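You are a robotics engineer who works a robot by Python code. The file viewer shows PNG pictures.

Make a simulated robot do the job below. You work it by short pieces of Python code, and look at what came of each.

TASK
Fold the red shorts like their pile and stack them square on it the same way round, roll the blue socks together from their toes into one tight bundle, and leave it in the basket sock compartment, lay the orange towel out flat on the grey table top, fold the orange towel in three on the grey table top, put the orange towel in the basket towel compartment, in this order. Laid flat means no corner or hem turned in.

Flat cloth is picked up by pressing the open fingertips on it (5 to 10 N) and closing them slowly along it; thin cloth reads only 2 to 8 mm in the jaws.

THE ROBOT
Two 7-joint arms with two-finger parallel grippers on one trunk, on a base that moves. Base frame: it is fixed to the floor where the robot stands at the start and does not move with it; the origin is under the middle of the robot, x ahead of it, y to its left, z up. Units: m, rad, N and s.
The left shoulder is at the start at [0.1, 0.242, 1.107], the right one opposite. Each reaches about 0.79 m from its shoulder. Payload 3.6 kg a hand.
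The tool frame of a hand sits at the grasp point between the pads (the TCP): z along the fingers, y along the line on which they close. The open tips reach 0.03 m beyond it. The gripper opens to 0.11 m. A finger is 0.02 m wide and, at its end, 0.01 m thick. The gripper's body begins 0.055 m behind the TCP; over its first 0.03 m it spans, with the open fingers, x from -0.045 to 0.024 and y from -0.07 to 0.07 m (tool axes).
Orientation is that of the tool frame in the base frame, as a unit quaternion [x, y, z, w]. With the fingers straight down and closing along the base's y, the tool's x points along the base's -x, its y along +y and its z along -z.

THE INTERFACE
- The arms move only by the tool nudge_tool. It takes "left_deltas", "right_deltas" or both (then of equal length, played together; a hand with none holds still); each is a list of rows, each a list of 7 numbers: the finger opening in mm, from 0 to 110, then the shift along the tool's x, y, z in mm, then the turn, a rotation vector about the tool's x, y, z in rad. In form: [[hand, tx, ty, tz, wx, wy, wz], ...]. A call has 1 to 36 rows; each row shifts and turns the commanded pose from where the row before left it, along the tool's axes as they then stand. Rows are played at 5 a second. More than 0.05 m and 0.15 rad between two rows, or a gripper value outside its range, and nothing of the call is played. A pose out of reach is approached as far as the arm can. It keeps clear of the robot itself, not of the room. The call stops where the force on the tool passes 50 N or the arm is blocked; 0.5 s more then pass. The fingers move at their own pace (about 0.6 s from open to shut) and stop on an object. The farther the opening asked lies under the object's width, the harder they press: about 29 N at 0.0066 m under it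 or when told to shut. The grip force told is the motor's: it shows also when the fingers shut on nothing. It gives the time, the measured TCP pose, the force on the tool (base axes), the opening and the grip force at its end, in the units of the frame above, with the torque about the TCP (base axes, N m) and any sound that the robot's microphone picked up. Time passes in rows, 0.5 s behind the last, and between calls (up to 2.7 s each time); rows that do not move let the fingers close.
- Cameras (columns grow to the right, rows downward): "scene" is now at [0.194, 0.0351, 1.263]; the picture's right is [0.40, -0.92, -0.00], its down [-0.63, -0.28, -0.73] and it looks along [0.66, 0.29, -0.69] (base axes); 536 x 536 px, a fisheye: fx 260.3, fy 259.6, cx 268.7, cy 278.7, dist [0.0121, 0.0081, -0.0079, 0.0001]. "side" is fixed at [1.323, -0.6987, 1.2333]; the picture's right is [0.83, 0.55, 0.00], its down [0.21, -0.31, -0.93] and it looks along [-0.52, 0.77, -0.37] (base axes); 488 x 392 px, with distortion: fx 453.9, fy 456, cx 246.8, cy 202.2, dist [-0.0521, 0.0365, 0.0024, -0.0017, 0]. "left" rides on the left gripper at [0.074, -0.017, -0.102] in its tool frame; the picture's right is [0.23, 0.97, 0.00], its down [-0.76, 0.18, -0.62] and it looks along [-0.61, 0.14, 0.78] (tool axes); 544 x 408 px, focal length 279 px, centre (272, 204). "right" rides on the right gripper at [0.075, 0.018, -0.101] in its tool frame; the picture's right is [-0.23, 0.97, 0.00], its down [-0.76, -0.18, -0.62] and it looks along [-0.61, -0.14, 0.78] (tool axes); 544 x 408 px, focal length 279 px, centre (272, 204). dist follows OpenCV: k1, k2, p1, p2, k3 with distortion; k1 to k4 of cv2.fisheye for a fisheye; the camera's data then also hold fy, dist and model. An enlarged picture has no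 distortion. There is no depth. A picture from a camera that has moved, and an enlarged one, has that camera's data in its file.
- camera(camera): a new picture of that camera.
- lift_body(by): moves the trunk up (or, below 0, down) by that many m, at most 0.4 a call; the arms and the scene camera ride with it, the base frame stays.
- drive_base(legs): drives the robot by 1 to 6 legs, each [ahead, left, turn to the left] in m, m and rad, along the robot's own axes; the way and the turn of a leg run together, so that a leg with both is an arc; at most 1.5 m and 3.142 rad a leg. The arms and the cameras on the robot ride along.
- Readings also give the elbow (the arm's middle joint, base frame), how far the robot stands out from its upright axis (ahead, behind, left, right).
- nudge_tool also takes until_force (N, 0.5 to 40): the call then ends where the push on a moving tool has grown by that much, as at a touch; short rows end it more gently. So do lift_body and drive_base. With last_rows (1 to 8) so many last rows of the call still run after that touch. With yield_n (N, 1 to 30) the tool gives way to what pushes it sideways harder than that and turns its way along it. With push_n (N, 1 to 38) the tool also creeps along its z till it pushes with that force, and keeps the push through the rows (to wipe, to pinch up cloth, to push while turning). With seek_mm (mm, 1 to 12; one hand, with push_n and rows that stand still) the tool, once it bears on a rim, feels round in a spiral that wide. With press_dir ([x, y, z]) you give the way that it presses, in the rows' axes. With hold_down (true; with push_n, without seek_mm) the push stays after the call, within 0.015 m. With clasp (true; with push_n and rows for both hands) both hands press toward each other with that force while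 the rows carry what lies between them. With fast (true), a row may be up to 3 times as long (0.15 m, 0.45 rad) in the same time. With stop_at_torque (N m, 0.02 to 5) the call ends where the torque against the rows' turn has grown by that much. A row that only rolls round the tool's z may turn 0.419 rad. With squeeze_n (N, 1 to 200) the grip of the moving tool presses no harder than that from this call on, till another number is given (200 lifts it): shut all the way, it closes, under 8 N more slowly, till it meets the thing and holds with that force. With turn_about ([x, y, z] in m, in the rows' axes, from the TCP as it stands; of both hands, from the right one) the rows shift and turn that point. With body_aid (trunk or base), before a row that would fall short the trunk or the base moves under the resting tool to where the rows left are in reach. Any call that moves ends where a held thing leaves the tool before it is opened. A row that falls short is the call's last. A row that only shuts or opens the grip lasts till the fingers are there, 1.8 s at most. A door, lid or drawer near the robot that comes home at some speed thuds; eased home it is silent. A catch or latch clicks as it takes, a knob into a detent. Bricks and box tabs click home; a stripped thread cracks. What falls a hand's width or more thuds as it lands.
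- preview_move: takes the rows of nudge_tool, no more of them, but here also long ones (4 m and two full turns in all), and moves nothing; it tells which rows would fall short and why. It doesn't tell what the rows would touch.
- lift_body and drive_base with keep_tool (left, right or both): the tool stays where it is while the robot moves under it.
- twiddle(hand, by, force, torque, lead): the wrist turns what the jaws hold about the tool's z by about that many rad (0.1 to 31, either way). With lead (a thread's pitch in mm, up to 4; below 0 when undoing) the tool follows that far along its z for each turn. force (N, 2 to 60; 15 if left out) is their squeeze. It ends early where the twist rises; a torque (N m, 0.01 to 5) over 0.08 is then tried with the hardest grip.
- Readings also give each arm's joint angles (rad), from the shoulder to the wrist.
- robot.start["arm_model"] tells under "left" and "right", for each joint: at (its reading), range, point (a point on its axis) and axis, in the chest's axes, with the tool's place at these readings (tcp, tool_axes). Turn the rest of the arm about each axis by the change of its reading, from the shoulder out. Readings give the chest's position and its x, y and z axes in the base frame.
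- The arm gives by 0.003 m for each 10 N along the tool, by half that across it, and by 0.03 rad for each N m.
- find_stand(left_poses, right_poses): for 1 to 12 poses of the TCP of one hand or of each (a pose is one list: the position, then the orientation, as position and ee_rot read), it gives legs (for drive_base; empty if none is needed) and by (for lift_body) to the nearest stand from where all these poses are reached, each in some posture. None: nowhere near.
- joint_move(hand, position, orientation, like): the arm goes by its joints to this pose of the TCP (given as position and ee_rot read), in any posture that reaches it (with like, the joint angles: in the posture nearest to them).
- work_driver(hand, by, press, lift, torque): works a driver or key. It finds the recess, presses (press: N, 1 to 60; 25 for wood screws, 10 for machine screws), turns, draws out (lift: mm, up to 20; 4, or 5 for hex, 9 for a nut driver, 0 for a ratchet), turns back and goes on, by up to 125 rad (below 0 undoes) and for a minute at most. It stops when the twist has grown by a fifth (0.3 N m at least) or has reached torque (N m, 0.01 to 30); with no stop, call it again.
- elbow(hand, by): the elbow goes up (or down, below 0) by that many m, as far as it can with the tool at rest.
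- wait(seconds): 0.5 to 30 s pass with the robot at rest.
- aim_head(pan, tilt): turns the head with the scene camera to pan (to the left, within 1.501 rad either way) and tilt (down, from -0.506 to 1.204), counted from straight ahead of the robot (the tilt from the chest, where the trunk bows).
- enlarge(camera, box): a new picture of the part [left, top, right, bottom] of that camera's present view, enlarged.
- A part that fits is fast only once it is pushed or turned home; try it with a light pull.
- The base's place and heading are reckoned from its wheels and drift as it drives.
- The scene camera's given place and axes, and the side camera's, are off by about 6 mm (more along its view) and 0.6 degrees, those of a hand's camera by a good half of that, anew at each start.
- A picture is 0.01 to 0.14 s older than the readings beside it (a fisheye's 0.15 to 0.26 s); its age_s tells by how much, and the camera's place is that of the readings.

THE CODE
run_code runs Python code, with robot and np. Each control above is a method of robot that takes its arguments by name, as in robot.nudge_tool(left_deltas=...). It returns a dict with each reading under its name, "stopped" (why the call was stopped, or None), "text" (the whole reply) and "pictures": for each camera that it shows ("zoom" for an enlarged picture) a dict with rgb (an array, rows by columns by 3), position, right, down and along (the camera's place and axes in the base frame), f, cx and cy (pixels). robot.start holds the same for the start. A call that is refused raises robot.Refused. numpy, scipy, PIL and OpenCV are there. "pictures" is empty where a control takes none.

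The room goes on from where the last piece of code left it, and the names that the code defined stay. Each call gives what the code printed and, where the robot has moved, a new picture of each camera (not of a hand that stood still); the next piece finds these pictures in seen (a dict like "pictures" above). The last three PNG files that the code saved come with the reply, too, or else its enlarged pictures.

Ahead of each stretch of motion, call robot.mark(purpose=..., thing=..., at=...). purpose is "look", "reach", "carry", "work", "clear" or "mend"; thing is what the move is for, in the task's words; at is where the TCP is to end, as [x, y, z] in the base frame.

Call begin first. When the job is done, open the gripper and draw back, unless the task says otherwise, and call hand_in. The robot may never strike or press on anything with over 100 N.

Request:
begin()

```text
The code runs in /workdir/runs/start0.
time: 0.0
left_position: [0.332, 0.3369, 1.0223]
left_ee_rot: [-0.005, 1.0, 0.002, -0.001]
left_ft_force: [0.0, 0.0, 0.0]
left_moment: [0.0, 0.0, 0.0]
left_width: 0.1099
left_grasp_force: 0.1
left_joint angles: [1.539, 1.443, -0.848, 2.403, 2.859, -2.457, 1.969]
left_elbow: [0.164, 0.5479, 1.11]
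right_position: [0.4108, -0.0107, 1.1104]
right_ee_rot: [0.0, 1.0, 0.0, 0.003]
right_ft_force: [0.0, 0.0, 0.0]
right_moment: [0.0, 0.0, 0.0]
right_width: 0.1099
right_grasp_force: 0.0
right_joint angles: [2.297, 0.262, -1.499, 1.74, -1.761, 2.063, -2.316]
right_elbow: [0.3701, -0.2939, 1.2561]
trunk travel left (down, up): [-0.224, 0.539]
robot x, y, heading: [-0.0032, -0.0006, 0.003]
stands out: [0.47, 0.27, 0.62, 0.35]
chest position: [0.0812, 0.0002, 1.1109]
chest axes: [[0.9745, 0.0, -0.2245], [0.0, 1.0, -0.0002], [0.2245, 0.0002, 0.9745]]
head pan, tilt: [0.414, 0.759]
at 0 s; pictures: scene, right, left, side
```

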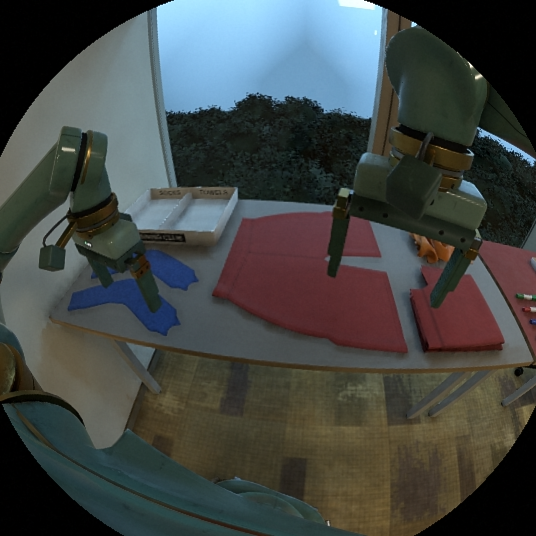

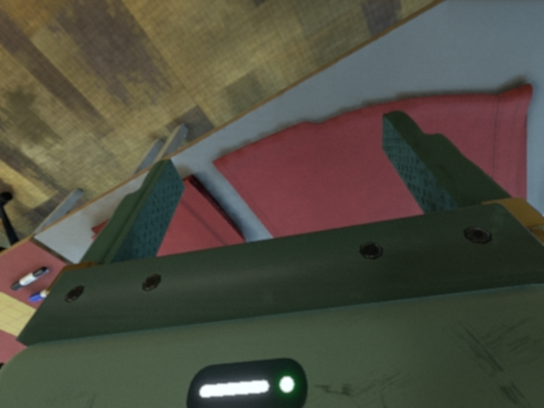

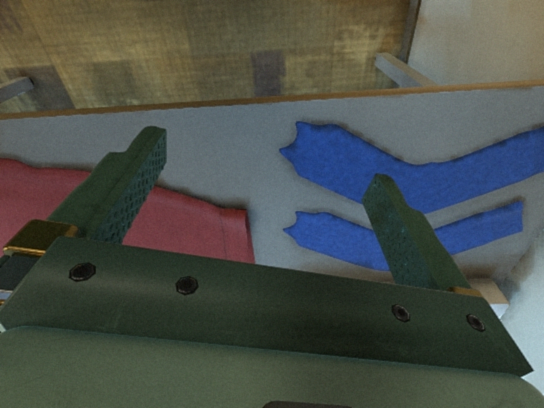

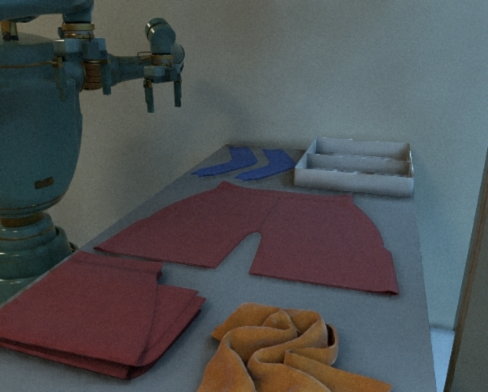

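```python
print(robot.start.keys())
for k,v in robot.start['pictures'].items():
    print(k,{a:(b if a!='rgb' else b.shape) for a,b in v.items()})
print(robot.start['arm_model'])
import inspect
print([x for x in dir(robot) if not x.startswith('_')])
r1=robot.enlarge(camera='side',box=[0,230,240,392])
r2=robot.enlarge(camera='scene',box=[380,220,536,376])
r3=robot.enlarge(camera='scene',box=[50,170,250,370])
for r in (r1,r2,r3):
    print(r['text']); print({a:(b if a!='rgb' else b.shape) for a,b in r['pictures']['zoom'].items()})
```

```text
dict_keys(['stopped', 'text', 'time', 'left_position', 'left_ee_rot', 'left_ft_force', 'left_moment', 'left_width', 'left_grasp_force', 'left_joint angles', 'left_elbow', 'right_position', 'right_ee_rot', 'right_ft_force', 'right_moment', 'right_width', 'right_grasp_force', 'right_joint angles', 'right_elbow', 'trunk travel left (down, up)', 'robot x, y, heading', 'stands out', 'chest position', 'chest axes', 'head pan, tilt', 'pictures', 'arm_model'])
scene {'position': array([0.194 , 0.0351, 1.263 ]), 'right': array([ 4.014e-01, -9.159e-01, -1.000e-04]), 'down': array([-0.6308, -0.2764, -0.7251]), 'along': array([ 0.664 ,  0.2911, -0.6887]), 'f': 260.3, 'cx': 268.7, 'cy': 278.7, 'fy': 259.6, 'dist': array([ 0.0121,  0.0081, -0.0079,  0.0001]), 'model': 'fisheye', 'age_s': 0.201, 'rgb': (536, 536, 3)}
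right {'position': array([0.3357, 0.0066, 1.212 ]), 'right': array([0.2275, 0.9738, 0.0017]), 'down': array([ 0.758 , -0.1782,  0.6274]), 'along': array([ 0.6112, -0.1414, -0.7787]), 'f': 279.1, 'cx': 272.0, 'cy': 204.0, 'age_s': 0.038, 'rgb': (408, 544, 3)}
left {'position': array([0.2586, 0.3172, 1.1245]), 'right': array([-0.2363,  0.9717,  0.0051]), 'down': array([0.7614, 0.1819, 0.6223]), 'along': array([ 0.6037,  0.1509, -0.7828]), 'f': 279.1, 'cx': 272.0, 'cy': 204.0, 'age_s': 0.04, 'rgb': (408, 544, 3)}
side {'position': array([ 1.323 , -0.6987,  1.2333]), 'right': array([0.8322, 0.5545, 0.    ]), 'down': array([ 0.2053, -0.3081, -0.9289]), 'along': array([-0.5151,  0.7731, -0.3702]), 'f': 453.9, 'cx': 246.8, 'cy': 202.2, 'fy': 456.0, 'dist': array([-0.0521,  0.0365,  0.0024, -0.0017,  0.    ]), 'model': 'radial', 'age_s': 0.033, 'rgb': (392, 488, 3)}
{'left': {'at': [1.54008, 1.44304, -0.84788, 2.40367, 2.85902, -2.45812, 1.96838], 'range': [[-1.15192, 2.96706], [-0.40143, 2.56563], [-2.56563, 2.56563], [0.03491, 2.51327], [-2.86234, 2.86234], [-2.86234, 2.86234], [-3.00197, 3.00197]], 'point': [[0.0193, 0.1735, 0.0002], [0.0193, 0.2415, 0.0002], [0.0313, 0.3344, -0.0001], [0.0813, 0.5482, 0.0177], [0.1389, 0.492, 0.0713], [0.2211, 0.3357, 0.156], [0.2333, 0.336, 0.1023]], 'axis': [[0.0, -1.0, -0.0002], [0.0301, -0.0002, 0.9995], [-0.1273, -0.9919, 0.0037], [0.6333, -0.0841, -0.7693], [-0.4194, 0.7981, -0.4325], [-0.8935, 0.3251, 0.3099], [-0.2232, -0.0041, 0.9748]], 'slides': [False, False, False, False, False, False, False], 'tcp': [0.2635, 0.3365, -0.0292], 'tool_axes': [[-0.9747, -0.0102, -0.2233], [-0.0108, 0.9999, 0.0017], [0.2232, 0.0041, -0.9748]]}, 'right': {'at': [2.29668, 0.26128, -1.50011, 1.74044, -1.76156, 2.06368, -2.31535], 'range': [[-1.15192, 2.96706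], [-0.40143, 2.56563], [-2.56563, 2.56563], [0.03491, 2.51327], [-2.86234, 2.86234], [-2.86234, 2.86234], [-3.00197, 3.00197]], 'point': [[0.0194, -0.1739, 0.0001], [0.0194, -0.2419, 0.0001], [0.087, -0.2661, 0.0602], [0.2489, -0.2944, 0.2068], [0.2724, -0.2055, 0.2368], [0.2766, -0.011, 0.2588], [0.2894, -0.011, 0.2053]], 'axis': [[0.0, -1.0, -0.0002], [0.6642, 0.0001, -0.7476], [0.7222, -0.2584, 0.6416], [-0.6762, -0.0684, 0.7336], [0.0216, 0.9934, 0.1126], [-0.5043, 0.5863, -0.6339], [0.231, -0.0001, -0.9729]], 'slides': [False, False, False, False, False, False, False], 'tcp': [0.3205, -0.011, 0.0739], 'tool_axes': [[-0.9729, -0.0006, -0.231], [-0.0005, 1.0, -0.0003], [0.231, -0.0001, -0.9729]]}}
['Refused', 'start']
2.01 times; it has an f, cx and cy of its own
{'position': array([ 1.323 , -0.6987,  1.2333]), 'right': array([0.8322, 0.5545, 0.    ]), 'down': array([ 0.2053, -0.3081, -0.9289]), 'along': array([-0.5151,  0.7731, -0.3702]), 'f': 911.8, 'cx': 501.3, 'cy': -22.6, 'age_s': 0.033, 'rgb': (392, 488, 3)}
1.58 times; it has an f, cx and cy of its own
{'position': array([0.194 , 0.0351, 1.263 ]), 'right': array([ 4.014e-01, -9.159e-01, -1.000e-04]), 'down': array([-0.6308, -0.2764, -0.7251]), 'along': array([ 0.664 ,  0.2911, -0.6887]), 'f': 412.4, 'cx': -188.0, 'cy': 211.0, 'age_s': 0.201, 'rgb': (536, 536, 3)}
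1.83 times; it has an f, cx and cy of its own
{'position': array([0.194 , 0.0351, 1.263 ]), 'right': array([ 4.014e-01, -9.159e-01, -1.000e-04]), 'down': array([-0.6308, -0.2764, -0.7251]), 'along': array([ 0.664 ,  0.2911, -0.6887]), 'f': 477.1, 'cx': 570.0, 'cy': 293.6, 'age_s': 0.201, 'rgb': (536, 536, 3)}
at 0 s; pictures: 002_zoom.png, 003_zoom.png, 004_zoom.png
```

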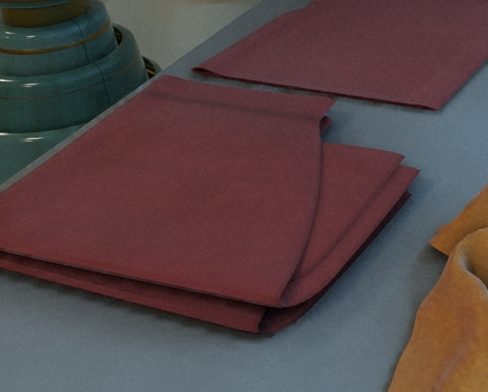

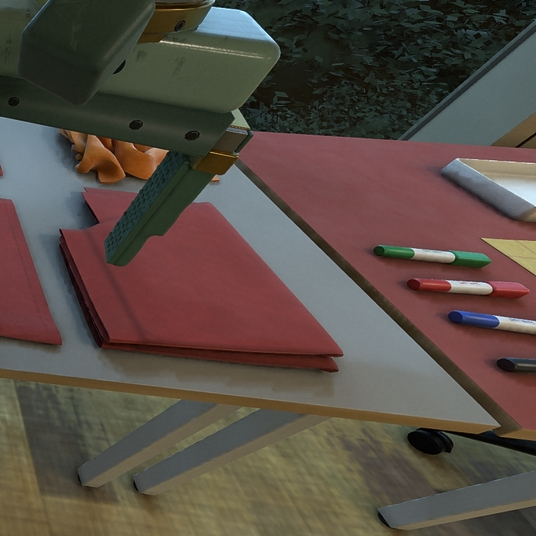

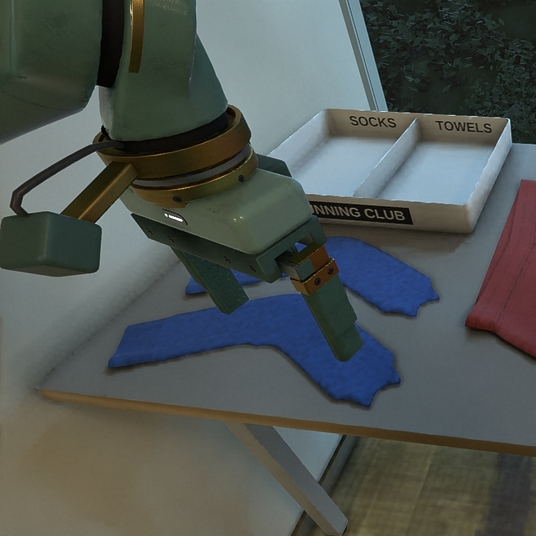

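```python
import cv2, os
from PIL import Image
from scipy.spatial.transform import Rotation as Rot
def camR(p): return np.stack([p['right'],p['down'],p['along']],1)
def ray(p,uv):
    uv=np.atleast_2d(np.array(uv,float))
    K=np.array([[p['f'],0,p['cx']],[0,p.get('fy',p['f']),p['cy']],[0,0,1]])
    m=p.get('model')
    if m=='fisheye':
        x=(uv[:,0]-p['cx'])/p['f']; y=(uv[:,1]-p['cy'])/p['fy']; td=np.hypot(x,y); t=td.copy(); k=p['dist']
        for _ in range(20): t=td/(1+k[0]*t**2+k[1]*t**4+k[2]*t**6+k[3]*t**8)
        d=np.stack([np.sin(t)*x/np.maximum(td,1e-9),np.sin(t)*y/np.maximum(td,1e-9),np.cos(t)],1)
    elif m=='radial':
        n=cv2.undistortPoints(uv.reshape(-1,1,2),K,np.array(p['dist'])).reshape(-1,2); d=np.c_[n,np.ones(len(n))]
    else:
        d=np.c_[(uv[:,0]-p['cx'])/p['f'],(uv[:,1]-p['cy'])/p.get('fy',p['f']),np.ones(len(uv))]
    d=d@camR(p).T
    return d/np.linalg.norm(d,axis=1,keepdims=True)
def onz(p,uv,z):
    d=ray(p,uv); o=np.array(p['position']); t=(z-o[2])/d[:,2]
    return o+d*t[:,None]
def proj(p,P):
    P=np.atleast_2d(P); c=(P-np.array(p['position']))@camR(p); m=p.get('model'); fy=p.get('fy',p['f'])
    if m=='fisheye':
        r=np.hypot(c[:,0],c[:,1]); t=np.arctan2(r,c[:,2]); k=p['dist']; td=t*(1+k[0]*t**2+k[1]*t**4+k[2]*t**6+k[3]*t**8)
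        x=td*c[:,0]/np.maximum(r,1e-9); y=td*c[:,1]/np.maximum(r,1e-9)
    else:
        zz=np.where(c[:,2]>1e-3,c[:,2],np.nan)
        x=c[:,0]/zz; y=c[:,1]/zz
        if m=='radial':
            k1,k2,p1,p2,k3=p['dist']; r2=x*x+y*y; g=1+k1*r2+k2*r2**2+k3*r2**3
            x,y=x*g+2*p1*x*y+p2*(r2+2*x*x), y*g+p1*(r2+2*y*y)+2*p2*x*y
    return np.nan_to_num(np.stack([p['f']*x+p['cx'],fy*y+p['cy']],1),nan=-1e4)
def tri(obs):
    A=np.zeros((3,3));b=np.zeros(3);L=[]
    for p,uv in obs:
        d=ray(p,uv)[0];o=np.array(p['position']);M=np.eye(3)-np.outer(d,d);A+=M;b+=M@o;L.append((M,o))
    X=np.linalg.solve(A,b)
    return X,[round(float(np.linalg.norm(M@(X-o))),4) for M,o in L]
def topview(p,z,xr,yr,res=0.001,grid=0.05,gain=1.0):
    xs=np.arange(xr[1],xr[0],-res); ys=np.arange(yr[1],yr[0],-res)
    Y,X=np.meshgrid(ys,xs); uv=proj(p,np.stack([X.ravel(),Y.ravel(),np.full(X.size,z)],1)).astype(np.float32)
    im=cv2.remap(np.ascontiguousarray(p['rgb']),uv[:,0].reshape(X.shape),uv[:,1].reshape(X.shape),cv2.INTER_CUBIC)
    im=np.clip(im.astype(float)*gain,0,255).astype(np.uint8)
    if grid:
        ov=im.copy()
        for x in np.arange(np.ceil(xr[0]/grid)*grid,xr[1],grid):
            r=int(round((xr[1]-x)/res)); cv2.line(ov,(0,r),(im.shape[1],r),(255,255,255),1)
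        for y in np.arange(np.ceil(yr[0]/grid)*grid,yr[1],grid):
            c=int(round((yr[1]-y)/res)); cv2.line(ov,(c,0),(c,im.shape[0]),(255,255,255),1)
        im=cv2.addWeighted(im,0.8,ov,0.2,0)
        for x in np.arange(np.ceil(xr[0]/grid)*grid,xr[1],grid):
            cv2.putText(im,'%.2f'%x,(2,int(round((xr[1]-x)/res))-2),0,0.38,(255,255,0),1)
        for y in np.arange(np.ceil(yr[0]/grid)*grid,yr[1],grid):
            cv2.putText(im,'%.2f'%y,(int(round((yr[1]-y)/res))-14,10),0,0.38,(255,255,0),1)
    return im
def save(im,n): Image.fromarray(im).save(n)
def up(p,box,s=3,gain=1.0):
    im=p['rgb'][box[1]:box[3],box[0]:box[2]]
    return np.clip(cv2.resize(im,None,fx=s,fy=s,interpolation=cv2.INTER_CUBIC)*gain,0,255).astype(np.uint8)
S0=robot.start['pictures']
sc,sd=S0['scene'],S0['side']
for a,b in [((407,352),(95,247)),((381,257),(250,273)),((213,295),(224,181)),((243,219),(350,195)),((388,273),(216,266)),((68,309),(229,148))]:
    print(tri([(sc,a),(sd,b)]))
```

```text
(array([ 0.56245597, -0.1496519 ,  0.77947826]), [0.0018, 0.0018])
(array([ 0.89853338, -0.04826949,  0.77589278]), [0.0014, 0.0014])
(array([0.54460734, 0.34418035, 0.7836245 ]), [0.0008, 0.0008])
(array([0.9066925 , 0.44892985, 0.78325368]), [0.0008, 0.0008])
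(array([ 0.82946453, -0.07329412,  0.7784994 ]), [0.003, 0.003])
(array([0.30237317, 0.71560283, 0.77606275]), [0.009, 0.009])
at 0 s; pictures: none, as the robot has not moved
```

```python
save(topview(sc,0.778,(0.2,1.25),(-0.7,0.95),res=0.00125,gain=1.5),'a.png')
save(topview(sd,0.778,(0.2,1.25),(-0.7,0.95),res=0.00125,gain=1.7),'b.png')
```

```text
at 0 s; pictures: a.png, b.png
```

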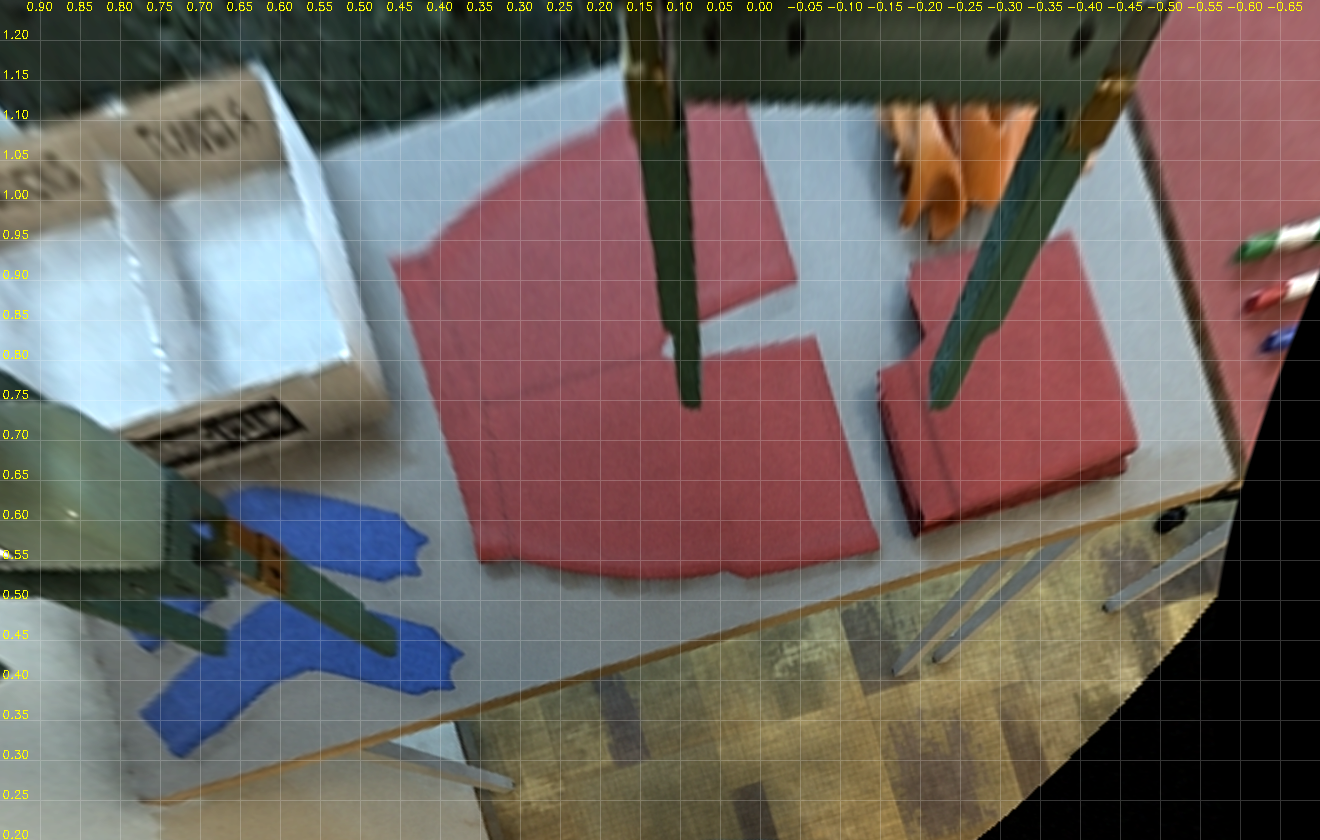

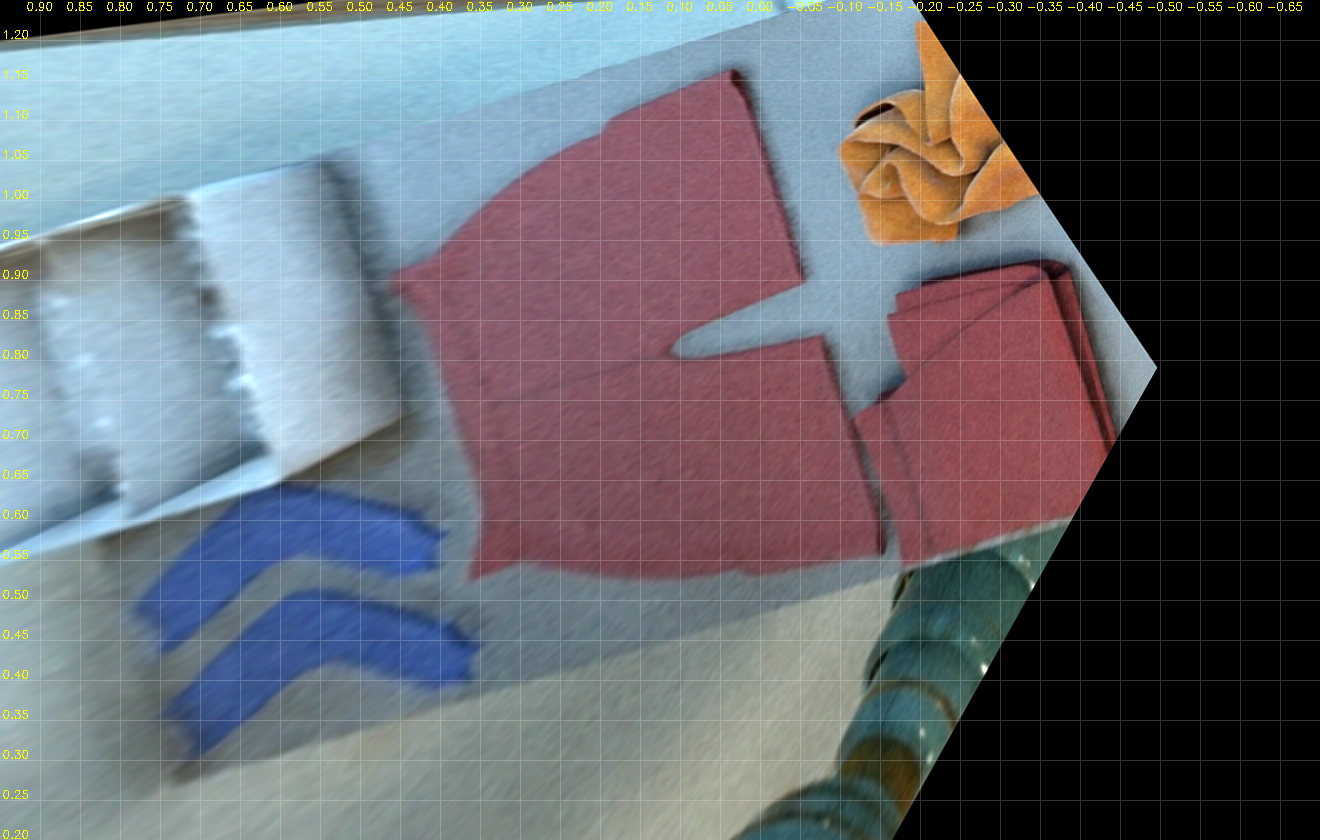

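```python
def zoom(cam,box,n=None,gain=1.0):
    r=robot.enlarge(camera=cam,box=box); p=r['pictures']['zoom']
    if n: save(np.clip(cv2.resize(p['rgb'],None,fx=2,fy=2,interpolation=cv2.INTER_CUBIC)*gain,0,255).astype(np.uint8),n)
    return p
z1=zoom('side',[100,255,220,351],'a.png',2.0)
z2=zoom('side',[70,310,190,392],'b.png',2.0)
z3=zoom('scene',[400,260,510,370],'c.png',1.6)
```

```text
at 0 s; pictures: a.png, b.png, c.png
```

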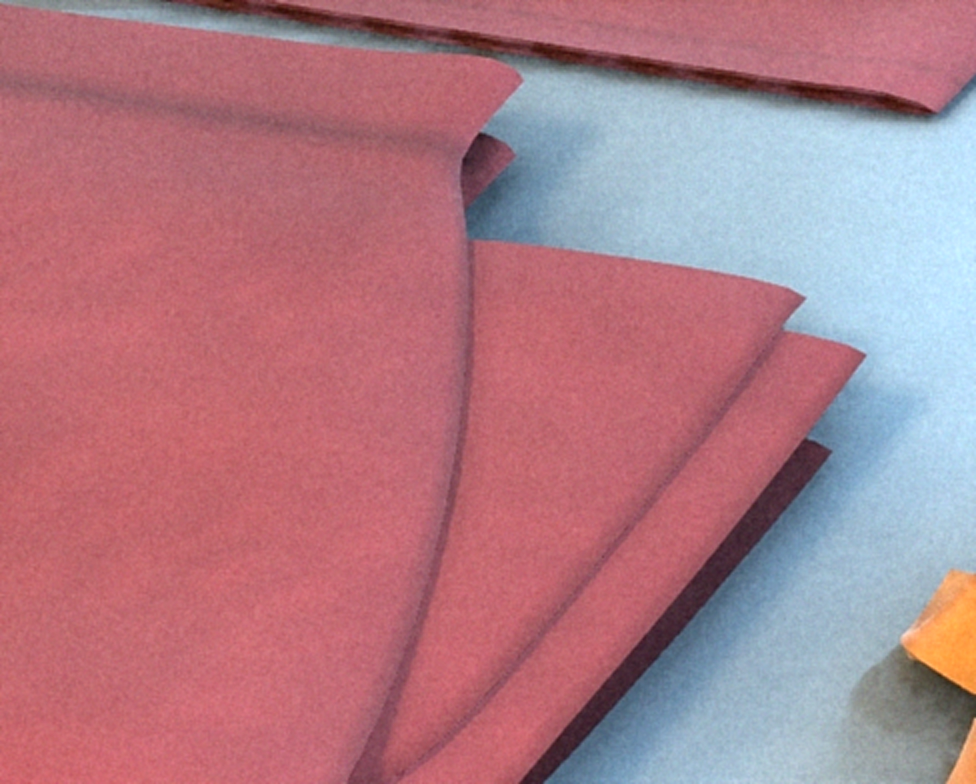

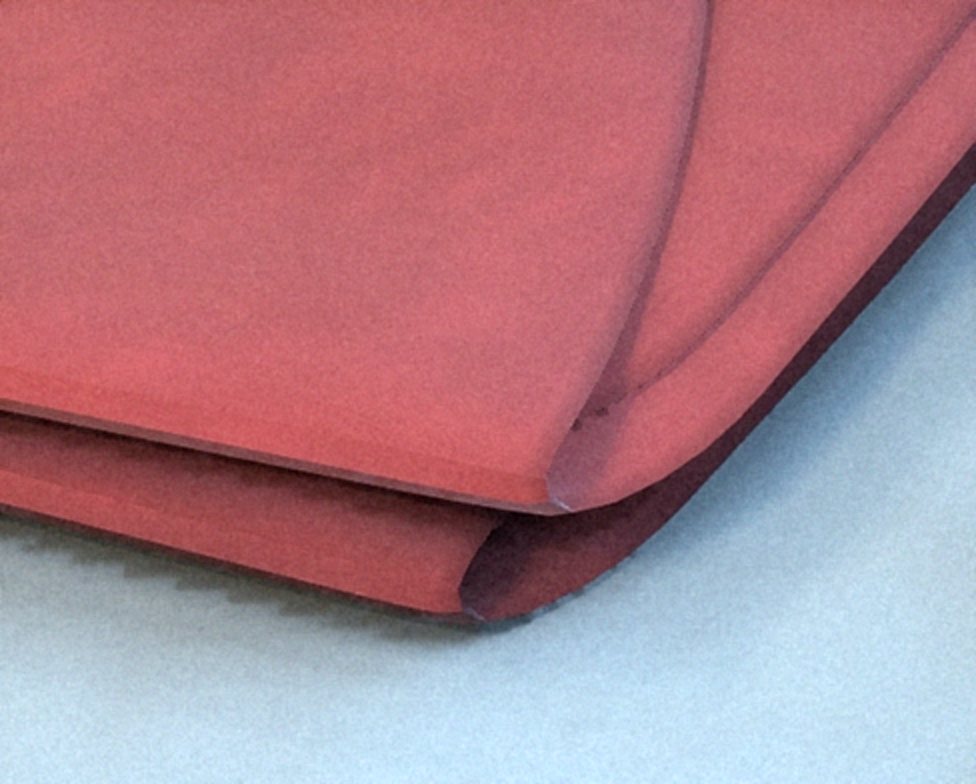

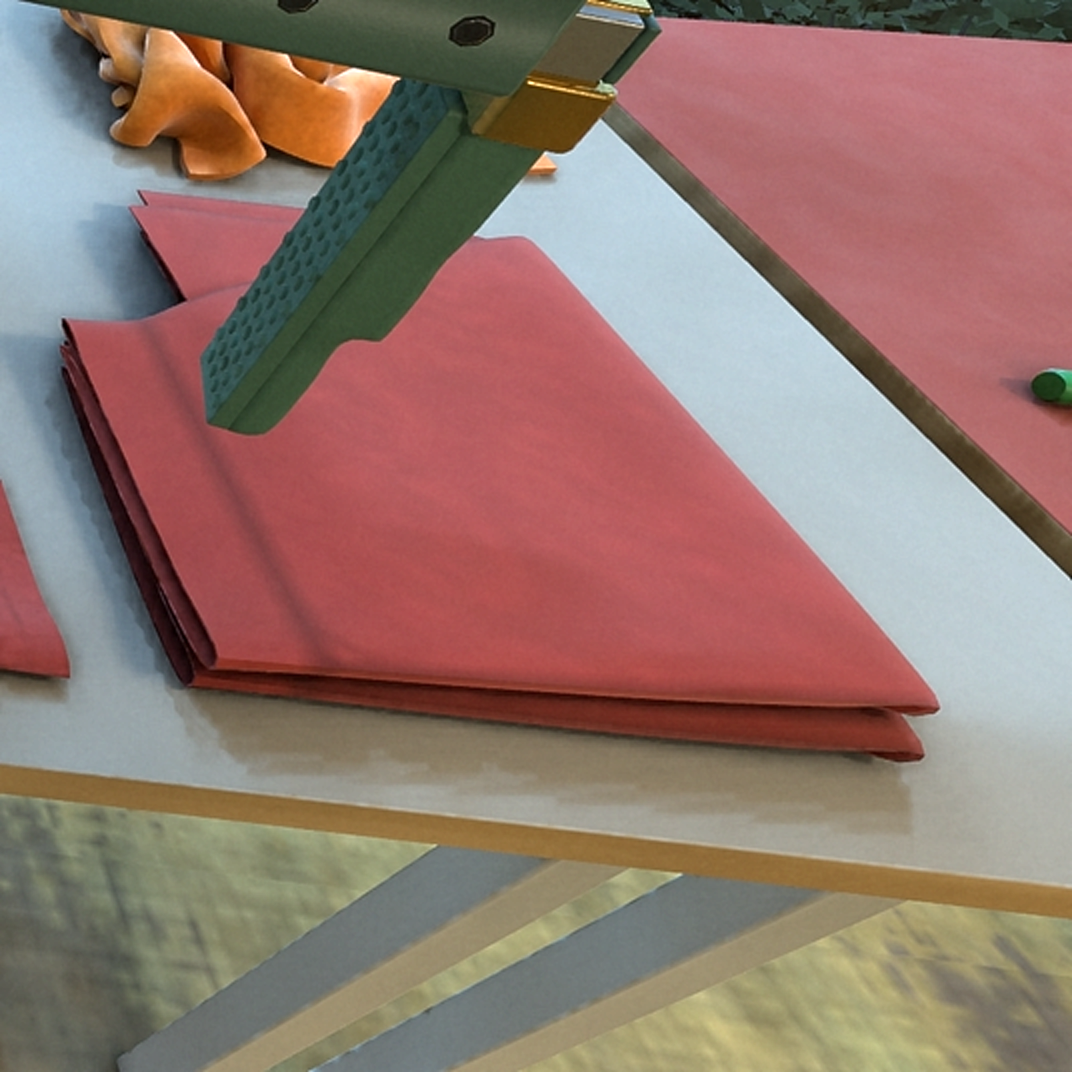

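```python
e=onz(sc,[(51,318),(160,346),(300,364),(420,370),(532,361)],0.775); print(e)
k=np.polyfit(e[:,1],e[:,0],1); TH=np.arctan(-k[0]); print(np.degrees(TH))
U=np.array([np.cos(TH),np.sin(TH),0]);V=np.array([-np.sin(TH),np.cos(TH),0]);Z=np.array([0,0,1.])
def T(P): P=np.array(P,float); return np.stack([P@U,P@V,P@Z],-1)
def B(q): q=np.array(q,float); return q[...,0:1]*U+q[...,1:2]*V+q[...,2:3]*Z
np.set_printoptions(precision=4,suppress=True,linewidth=160)
print(T(e))
print('legs',T(onz(sc,[(157,391),(411,415),(432,414),(504,404)],0.0)))
def tview(p,z,ur,vr,res=0.001,grid=0.05,gain=1.0):
    q=dict(p)
    for a in ('position','right','down','along'): q[a]=T(p[a])
    return topview(q,z,ur,vr,res,grid,gain)
save(tview(sc,0.778,(0.4,1.25),(-0.85,0.75),res=0.00125,gain=1.5),'a.png')
save(tview(sd,0.778,(0.4,1.25),(-0.85,0.75),res=0.00125,gain=1.7),'b.png')
zoom('side',[0,0,240,330],'c.png',2.0)
```

```text
[[ 0.25030372  0.76420649  0.775     ]
 [ 0.36058617  0.3786177   0.775     ]
 [ 0.45366795  0.07775644  0.775     ]
 [ 0.52822337 -0.18722722  0.775     ]
 [ 0.65275904 -0.5904654   0.775     ]]
16.542360478247062
[[ 0.4575  0.6613  0.775 ]
 [ 0.4535  0.2603  0.775 ]
 [ 0.457  -0.0546  0.775 ]
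 [ 0.4531 -0.3299  0.775 ]
 [ 0.4576 -0.7519  0.775 ]]
legs [[ 0.5855  0.6216  0.    ]
 [ 0.5888 -0.7135  0.    ]
 [ 0.5857 -0.8458  0.    ]
 [ 0.584  -1.427   0.    ]]
at 0 s; pictures: a.png, b.png, c.png
```

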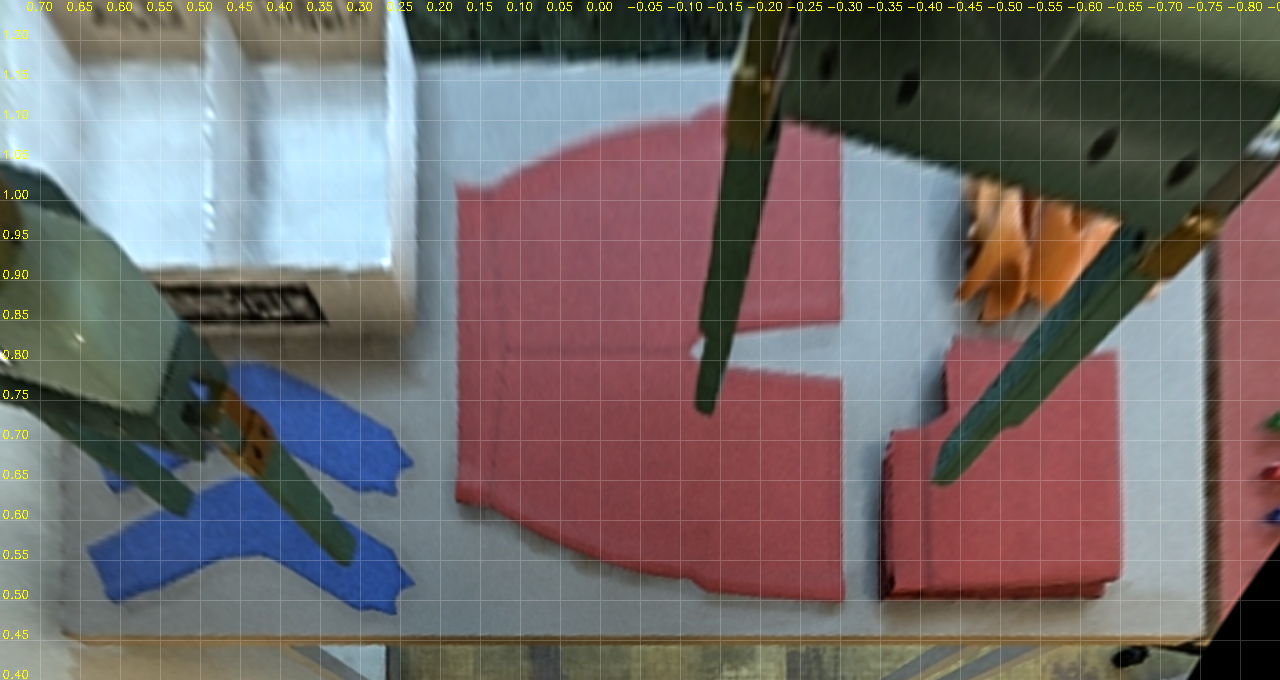

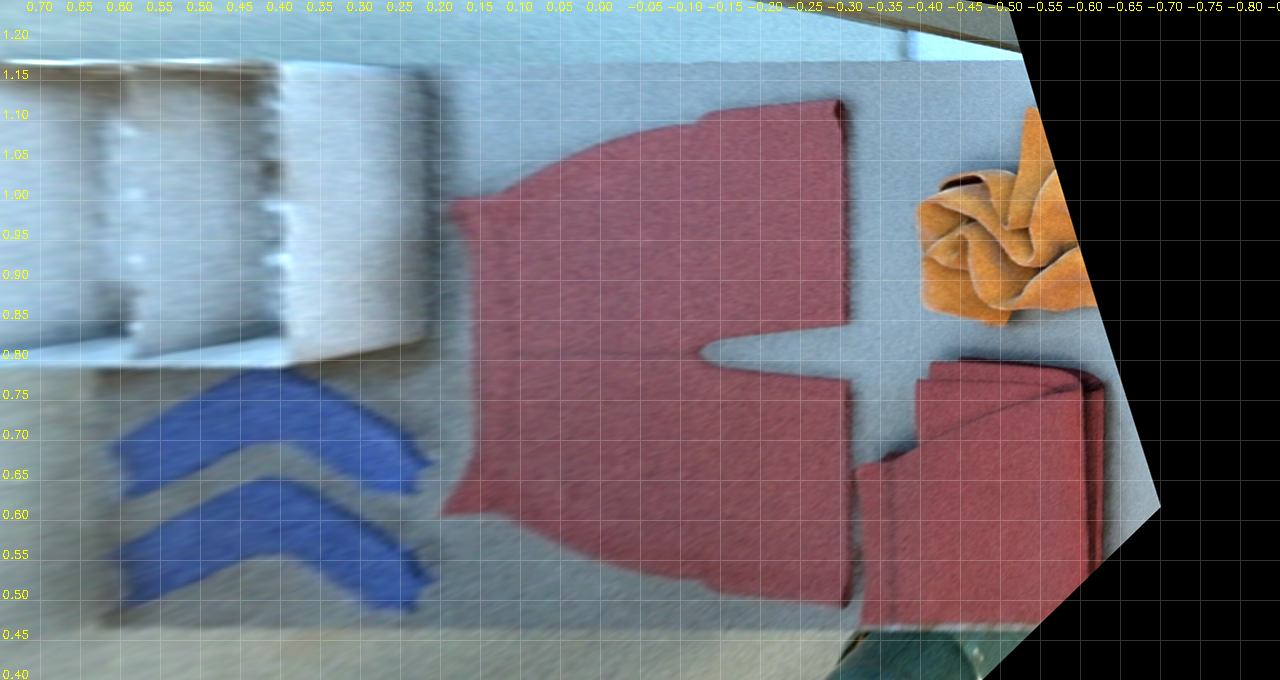

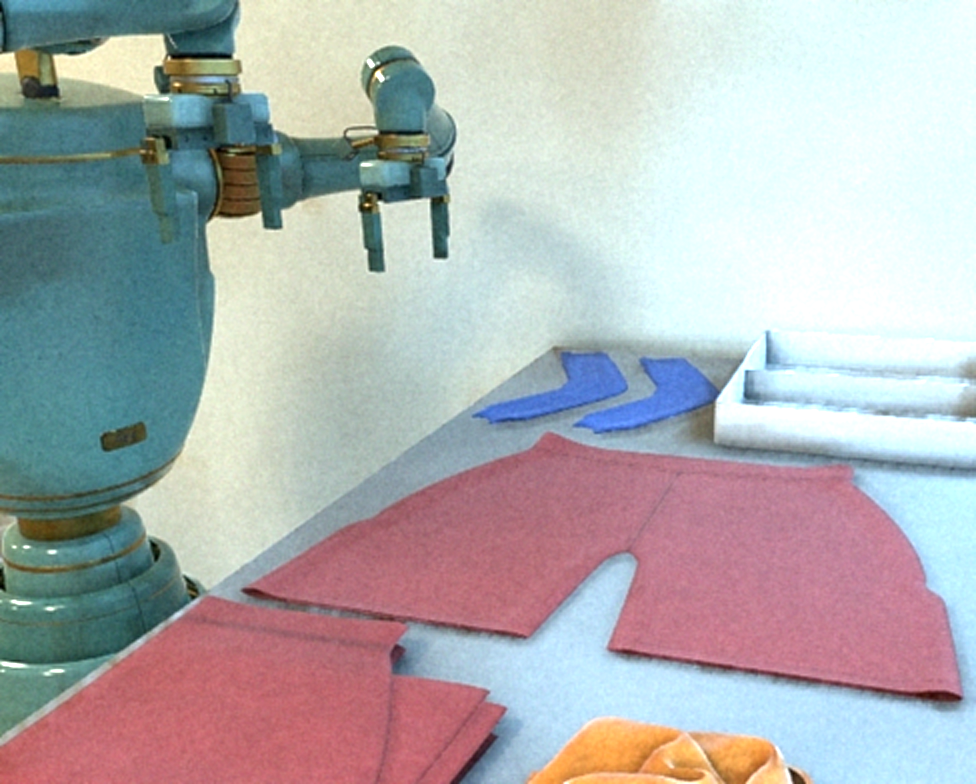

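```python
h=lambda p:(np.array(p)+0.5)/2-0.5
for n,a,b in [('waist far',(66,320),(z1,(522,80))),('hem1',(131,207),(z1,(805,297))),('hem2',(139,191),(z1,(865,355))),('fold far',(527,238),(z2,(556,503)))]:
    X,er=tri([(z3,h(a)),(b[0],h(b[1]))]); print(n,T(X),er)
X,er=tri([(z3,h((216,662))),(sd,(77,250))]); print('waist near',T(X),er)
print(T(onz(z3,h([(216,662),(938,708)]),0.808)),T(onz(z3,h([(190,685),(922,758)]),0.78)))
def ori(yaw=0,tilt=0,roll=0):
    # fingers down, closing along v (yaw 0); yaw about z; tilt: fingers lean toward +u (table axes), roll: fingers lean toward +v
    R0=np.stack([-U,V,-Z],1)
    return Rot.from_rotvec(U*np.radians(roll)).as_matrix()@Rot.from_rotvec(-V*np.radians(tilt)).as_matrix()@Rot.from_rotvec(Z*np.radians(yaw)).as_matrix()@R0
def Q(R): return Rot.from_matrix(R).as_quat()
def pose(q,R): return [float(x) for x in list(B(q))+list(Q(R))]
print(T(ori(0,30)[:,2]),T(ori(0,0,30)[:,2]))
for tilt in (0,20,35,50):
    r=robot.find_stand(left_poses=[pose((0.64,0.15,0.805),ori()),pose((0.99,0.15,0.82),ori(0,tilt))],right_poses=[pose((0.52,-0.27,0.805),ori()),pose((1.10,-0.27,0.82),ori(0,tilt))])
    print(tilt,r)
```

```text
waist far [ 0.6891 -0.3539  0.7963] [0.002, 0.002]
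hem1 [ 0.7888 -0.4186  0.7939] [0.0013, 0.0013]
hem2 [ 0.8078 -0.4307  0.7907] [0.0015, 0.0015]
fold far [ 0.7831 -0.6189  0.7985] [0.0013, 0.0013]
waist near [ 0.4948 -0.3553  0.7984] [0.0046, 0.0046]
[[ 0.4921 -0.3456  0.808 ]
 [ 0.5059 -0.6099  0.808 ]] [[ 0.4981 -0.3509  0.78  ]
 [ 0.5011 -0.6232  0.78  ]]
[ 0.5   -0.    -0.866] [-0.     0.5   -0.866]
0 {'stopped': None, 'text': 'legs: None\nby: None', 'legs': None, 'by': None, 'pictures': {}}
20 {'stopped': None, 'text': 'legs: None\nby: None', 'legs': None, 'by': None, 'pictures': {}}
35 {'stopped': None, 'text': 'legs: None\nby: None', 'legs': None, 'by': None, 'pictures': {}}
50 {'stopped': None, 'text': 'legs: None\nby: None', 'legs': None, 'by': None, 'pictures': {}}
at 0 s; pictures: scene, side
```

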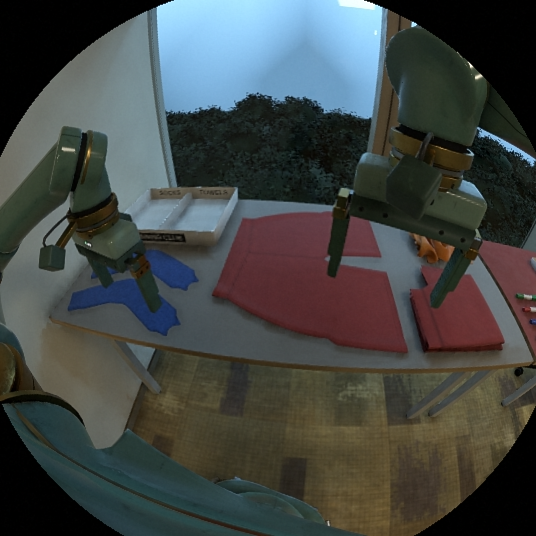

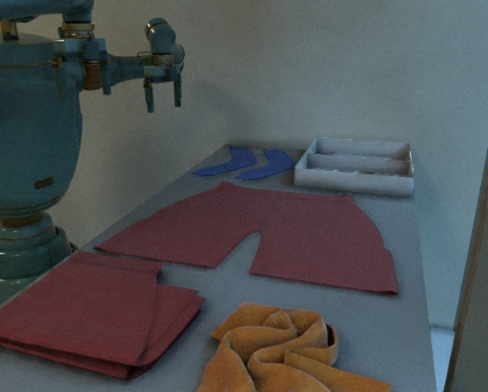

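```python
for u in (0.52,0.7,0.8,0.9,1.0,1.1):
  for tilt in (0,30,50):
    r=robot.find_stand(right_poses=[pose((u,-0.27,0.81),ori(0,tilt))])
    print(u,tilt,r['legs'],r['by'])
```

```text
0.52 0 [] -0.1
0.52 30 [] 0.0
0.52 50 [] 0.0
0.7 0 [[0.15, 0.075, 0.0]] -0.1
0.7 30 [[0.075, 0.0, 0.0]] -0.1
0.7 50 [] -0.2
0.8 0 [[0.3, 0.075, 0.0]] 0.0
0.8 30 [[0.15, 0.075, 0.0]] -0.1
0.8 50 [[0.075, 0.0, 0.0]] -0.2
0.9 0 [[0.3, 0.0, 0.0], [0.0, 0.0, 0.524]] 0.0
0.9 30 [[0.3, 0.15, 0.0]] 0.0
0.9 50 [[0.225, 0.0, 0.0]] -0.1
1.0 0 [[0.3, 0.0, 0.0], [0.0, 0.0, 1.047]] 0.0
1.0 30 [[0.3, 0.0, 0.0], [0.0, 0.0, 0.524]] 0.0
1.0 50 [[0.3, 0.075, 0.0], [0.0, 0.0, 0.262]] 0.0
1.1 0 [[0.45, -0.3, 0.0], [0.0, 0.0, 1.571]] 0.0
1.1 30 [[0.3, 0.0, 0.0], [0.0, 0.0, 1.047]] 0.0
1.1 50 [[0.3, 0.0, 0.0], [0.0, 0.0, 1.047]] 0.0
at 0 s; pictures: scene, side
```

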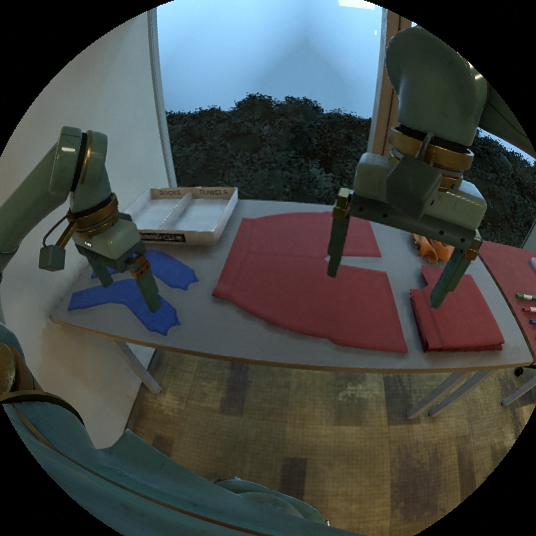

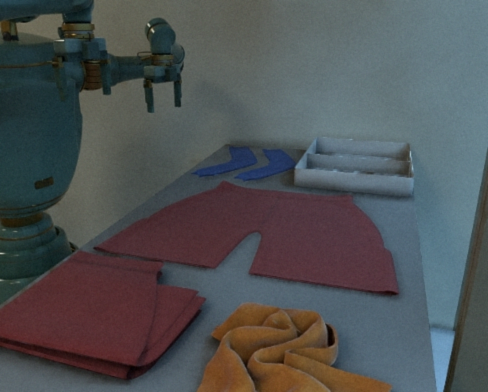

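```python
im=up(sd,[0,0,240,392],3,2.0)
for x in (-0.1,0,0.1,0.2,0.3):
    pts=proj(sd,[[x,0,z] for z in np.arange(0.0,1.31,0.1)])*3
    for i,p in enumerate(pts):
        cv2.circle(im,(int(p[0]),int(p[1])),3,(255,255,0) if i!=8 else (255,0,0),-1)
    cv2.putText(im,'%.1f'%x,(int(pts[12][0]),int(pts[12][1])),0,0.6,(255,0,0),2)
save(im,'a.png')
AM=robot.start['arm_model']
def fk_chest(hand,q,full=False):
    m=AM[hand]; Rt=np.eye(3); t=np.zeros(3); pts=[];axs=[]
    for i in range(7):
        a=np.array(m['axis'][i]);a=a/np.linalg.norm(a); p=np.array(m['point'][i])
        pts.append(Rt@p+t); axs.append(Rt@a)
        Ri=Rot.from_rotvec(a*(q[i]-m['at'][i])).as_matrix()
        t=Rt@(p-Ri@p)+t; Rt=Rt@Ri
    P=Rt@np.array(m['tcp'])+t; R=Rt@np.array(m['tool_axes']).T
    return (P,R,np.array(pts),np.array(axs)) if full else (P,R)
st=robot.start
C=np.array(st['chest axes']).T; cp=np.array(st['chest position'])
for hd in ('left','right'):
    P,R,pts,axs=fk_chest(hd,st[hd+'_joint angles'],True); print(cp+C@P,Q(C@R)); print(pts@C.T+cp)
r=robot.preview_move(right_deltas=[[110,-600,0,300,0,0,0]]); print(r['text'])
```

```text
[0.3314 0.3366 1.023 ] [-0.006   1.      0.0014 -0.0014]
[[0.1001 0.1737 1.1067]
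 [0.1001 0.2417 1.1067]
 [0.1117 0.3346 1.1037]
 [0.1644 0.5484 1.1097]
 [0.2327 0.4923 1.149 ]
 [0.3319 0.3361 1.213 ]
 [0.3317 0.3363 1.1579]]
[ 0.4102 -0.0107  1.1115] [-0.0006  1.      0.0008  0.0036]
[[ 0.1001 -0.1737  1.1067]
 [ 0.1001 -0.2417  1.1067]
 [ 0.1795 -0.266   1.1501]
 [ 0.3701 -0.2944  1.2567]
 [ 0.3997 -0.2055  1.2808]
 [ 0.4089 -0.0111  1.3016]
 [ 0.4094 -0.011   1.2465]]
right hand would fall short: row 1 (row 1: joint 7 at its end (1 is at the shoulder); short by 0.423 m and 0.0 rad; no clear posture reaches the last pose from here; it does with the base 0.45 m ahead and 0.0 to the left; with body_aid the robot looks for a place from which the rows are in reach)
at 0 s; pictures: scene, side, a.png
```

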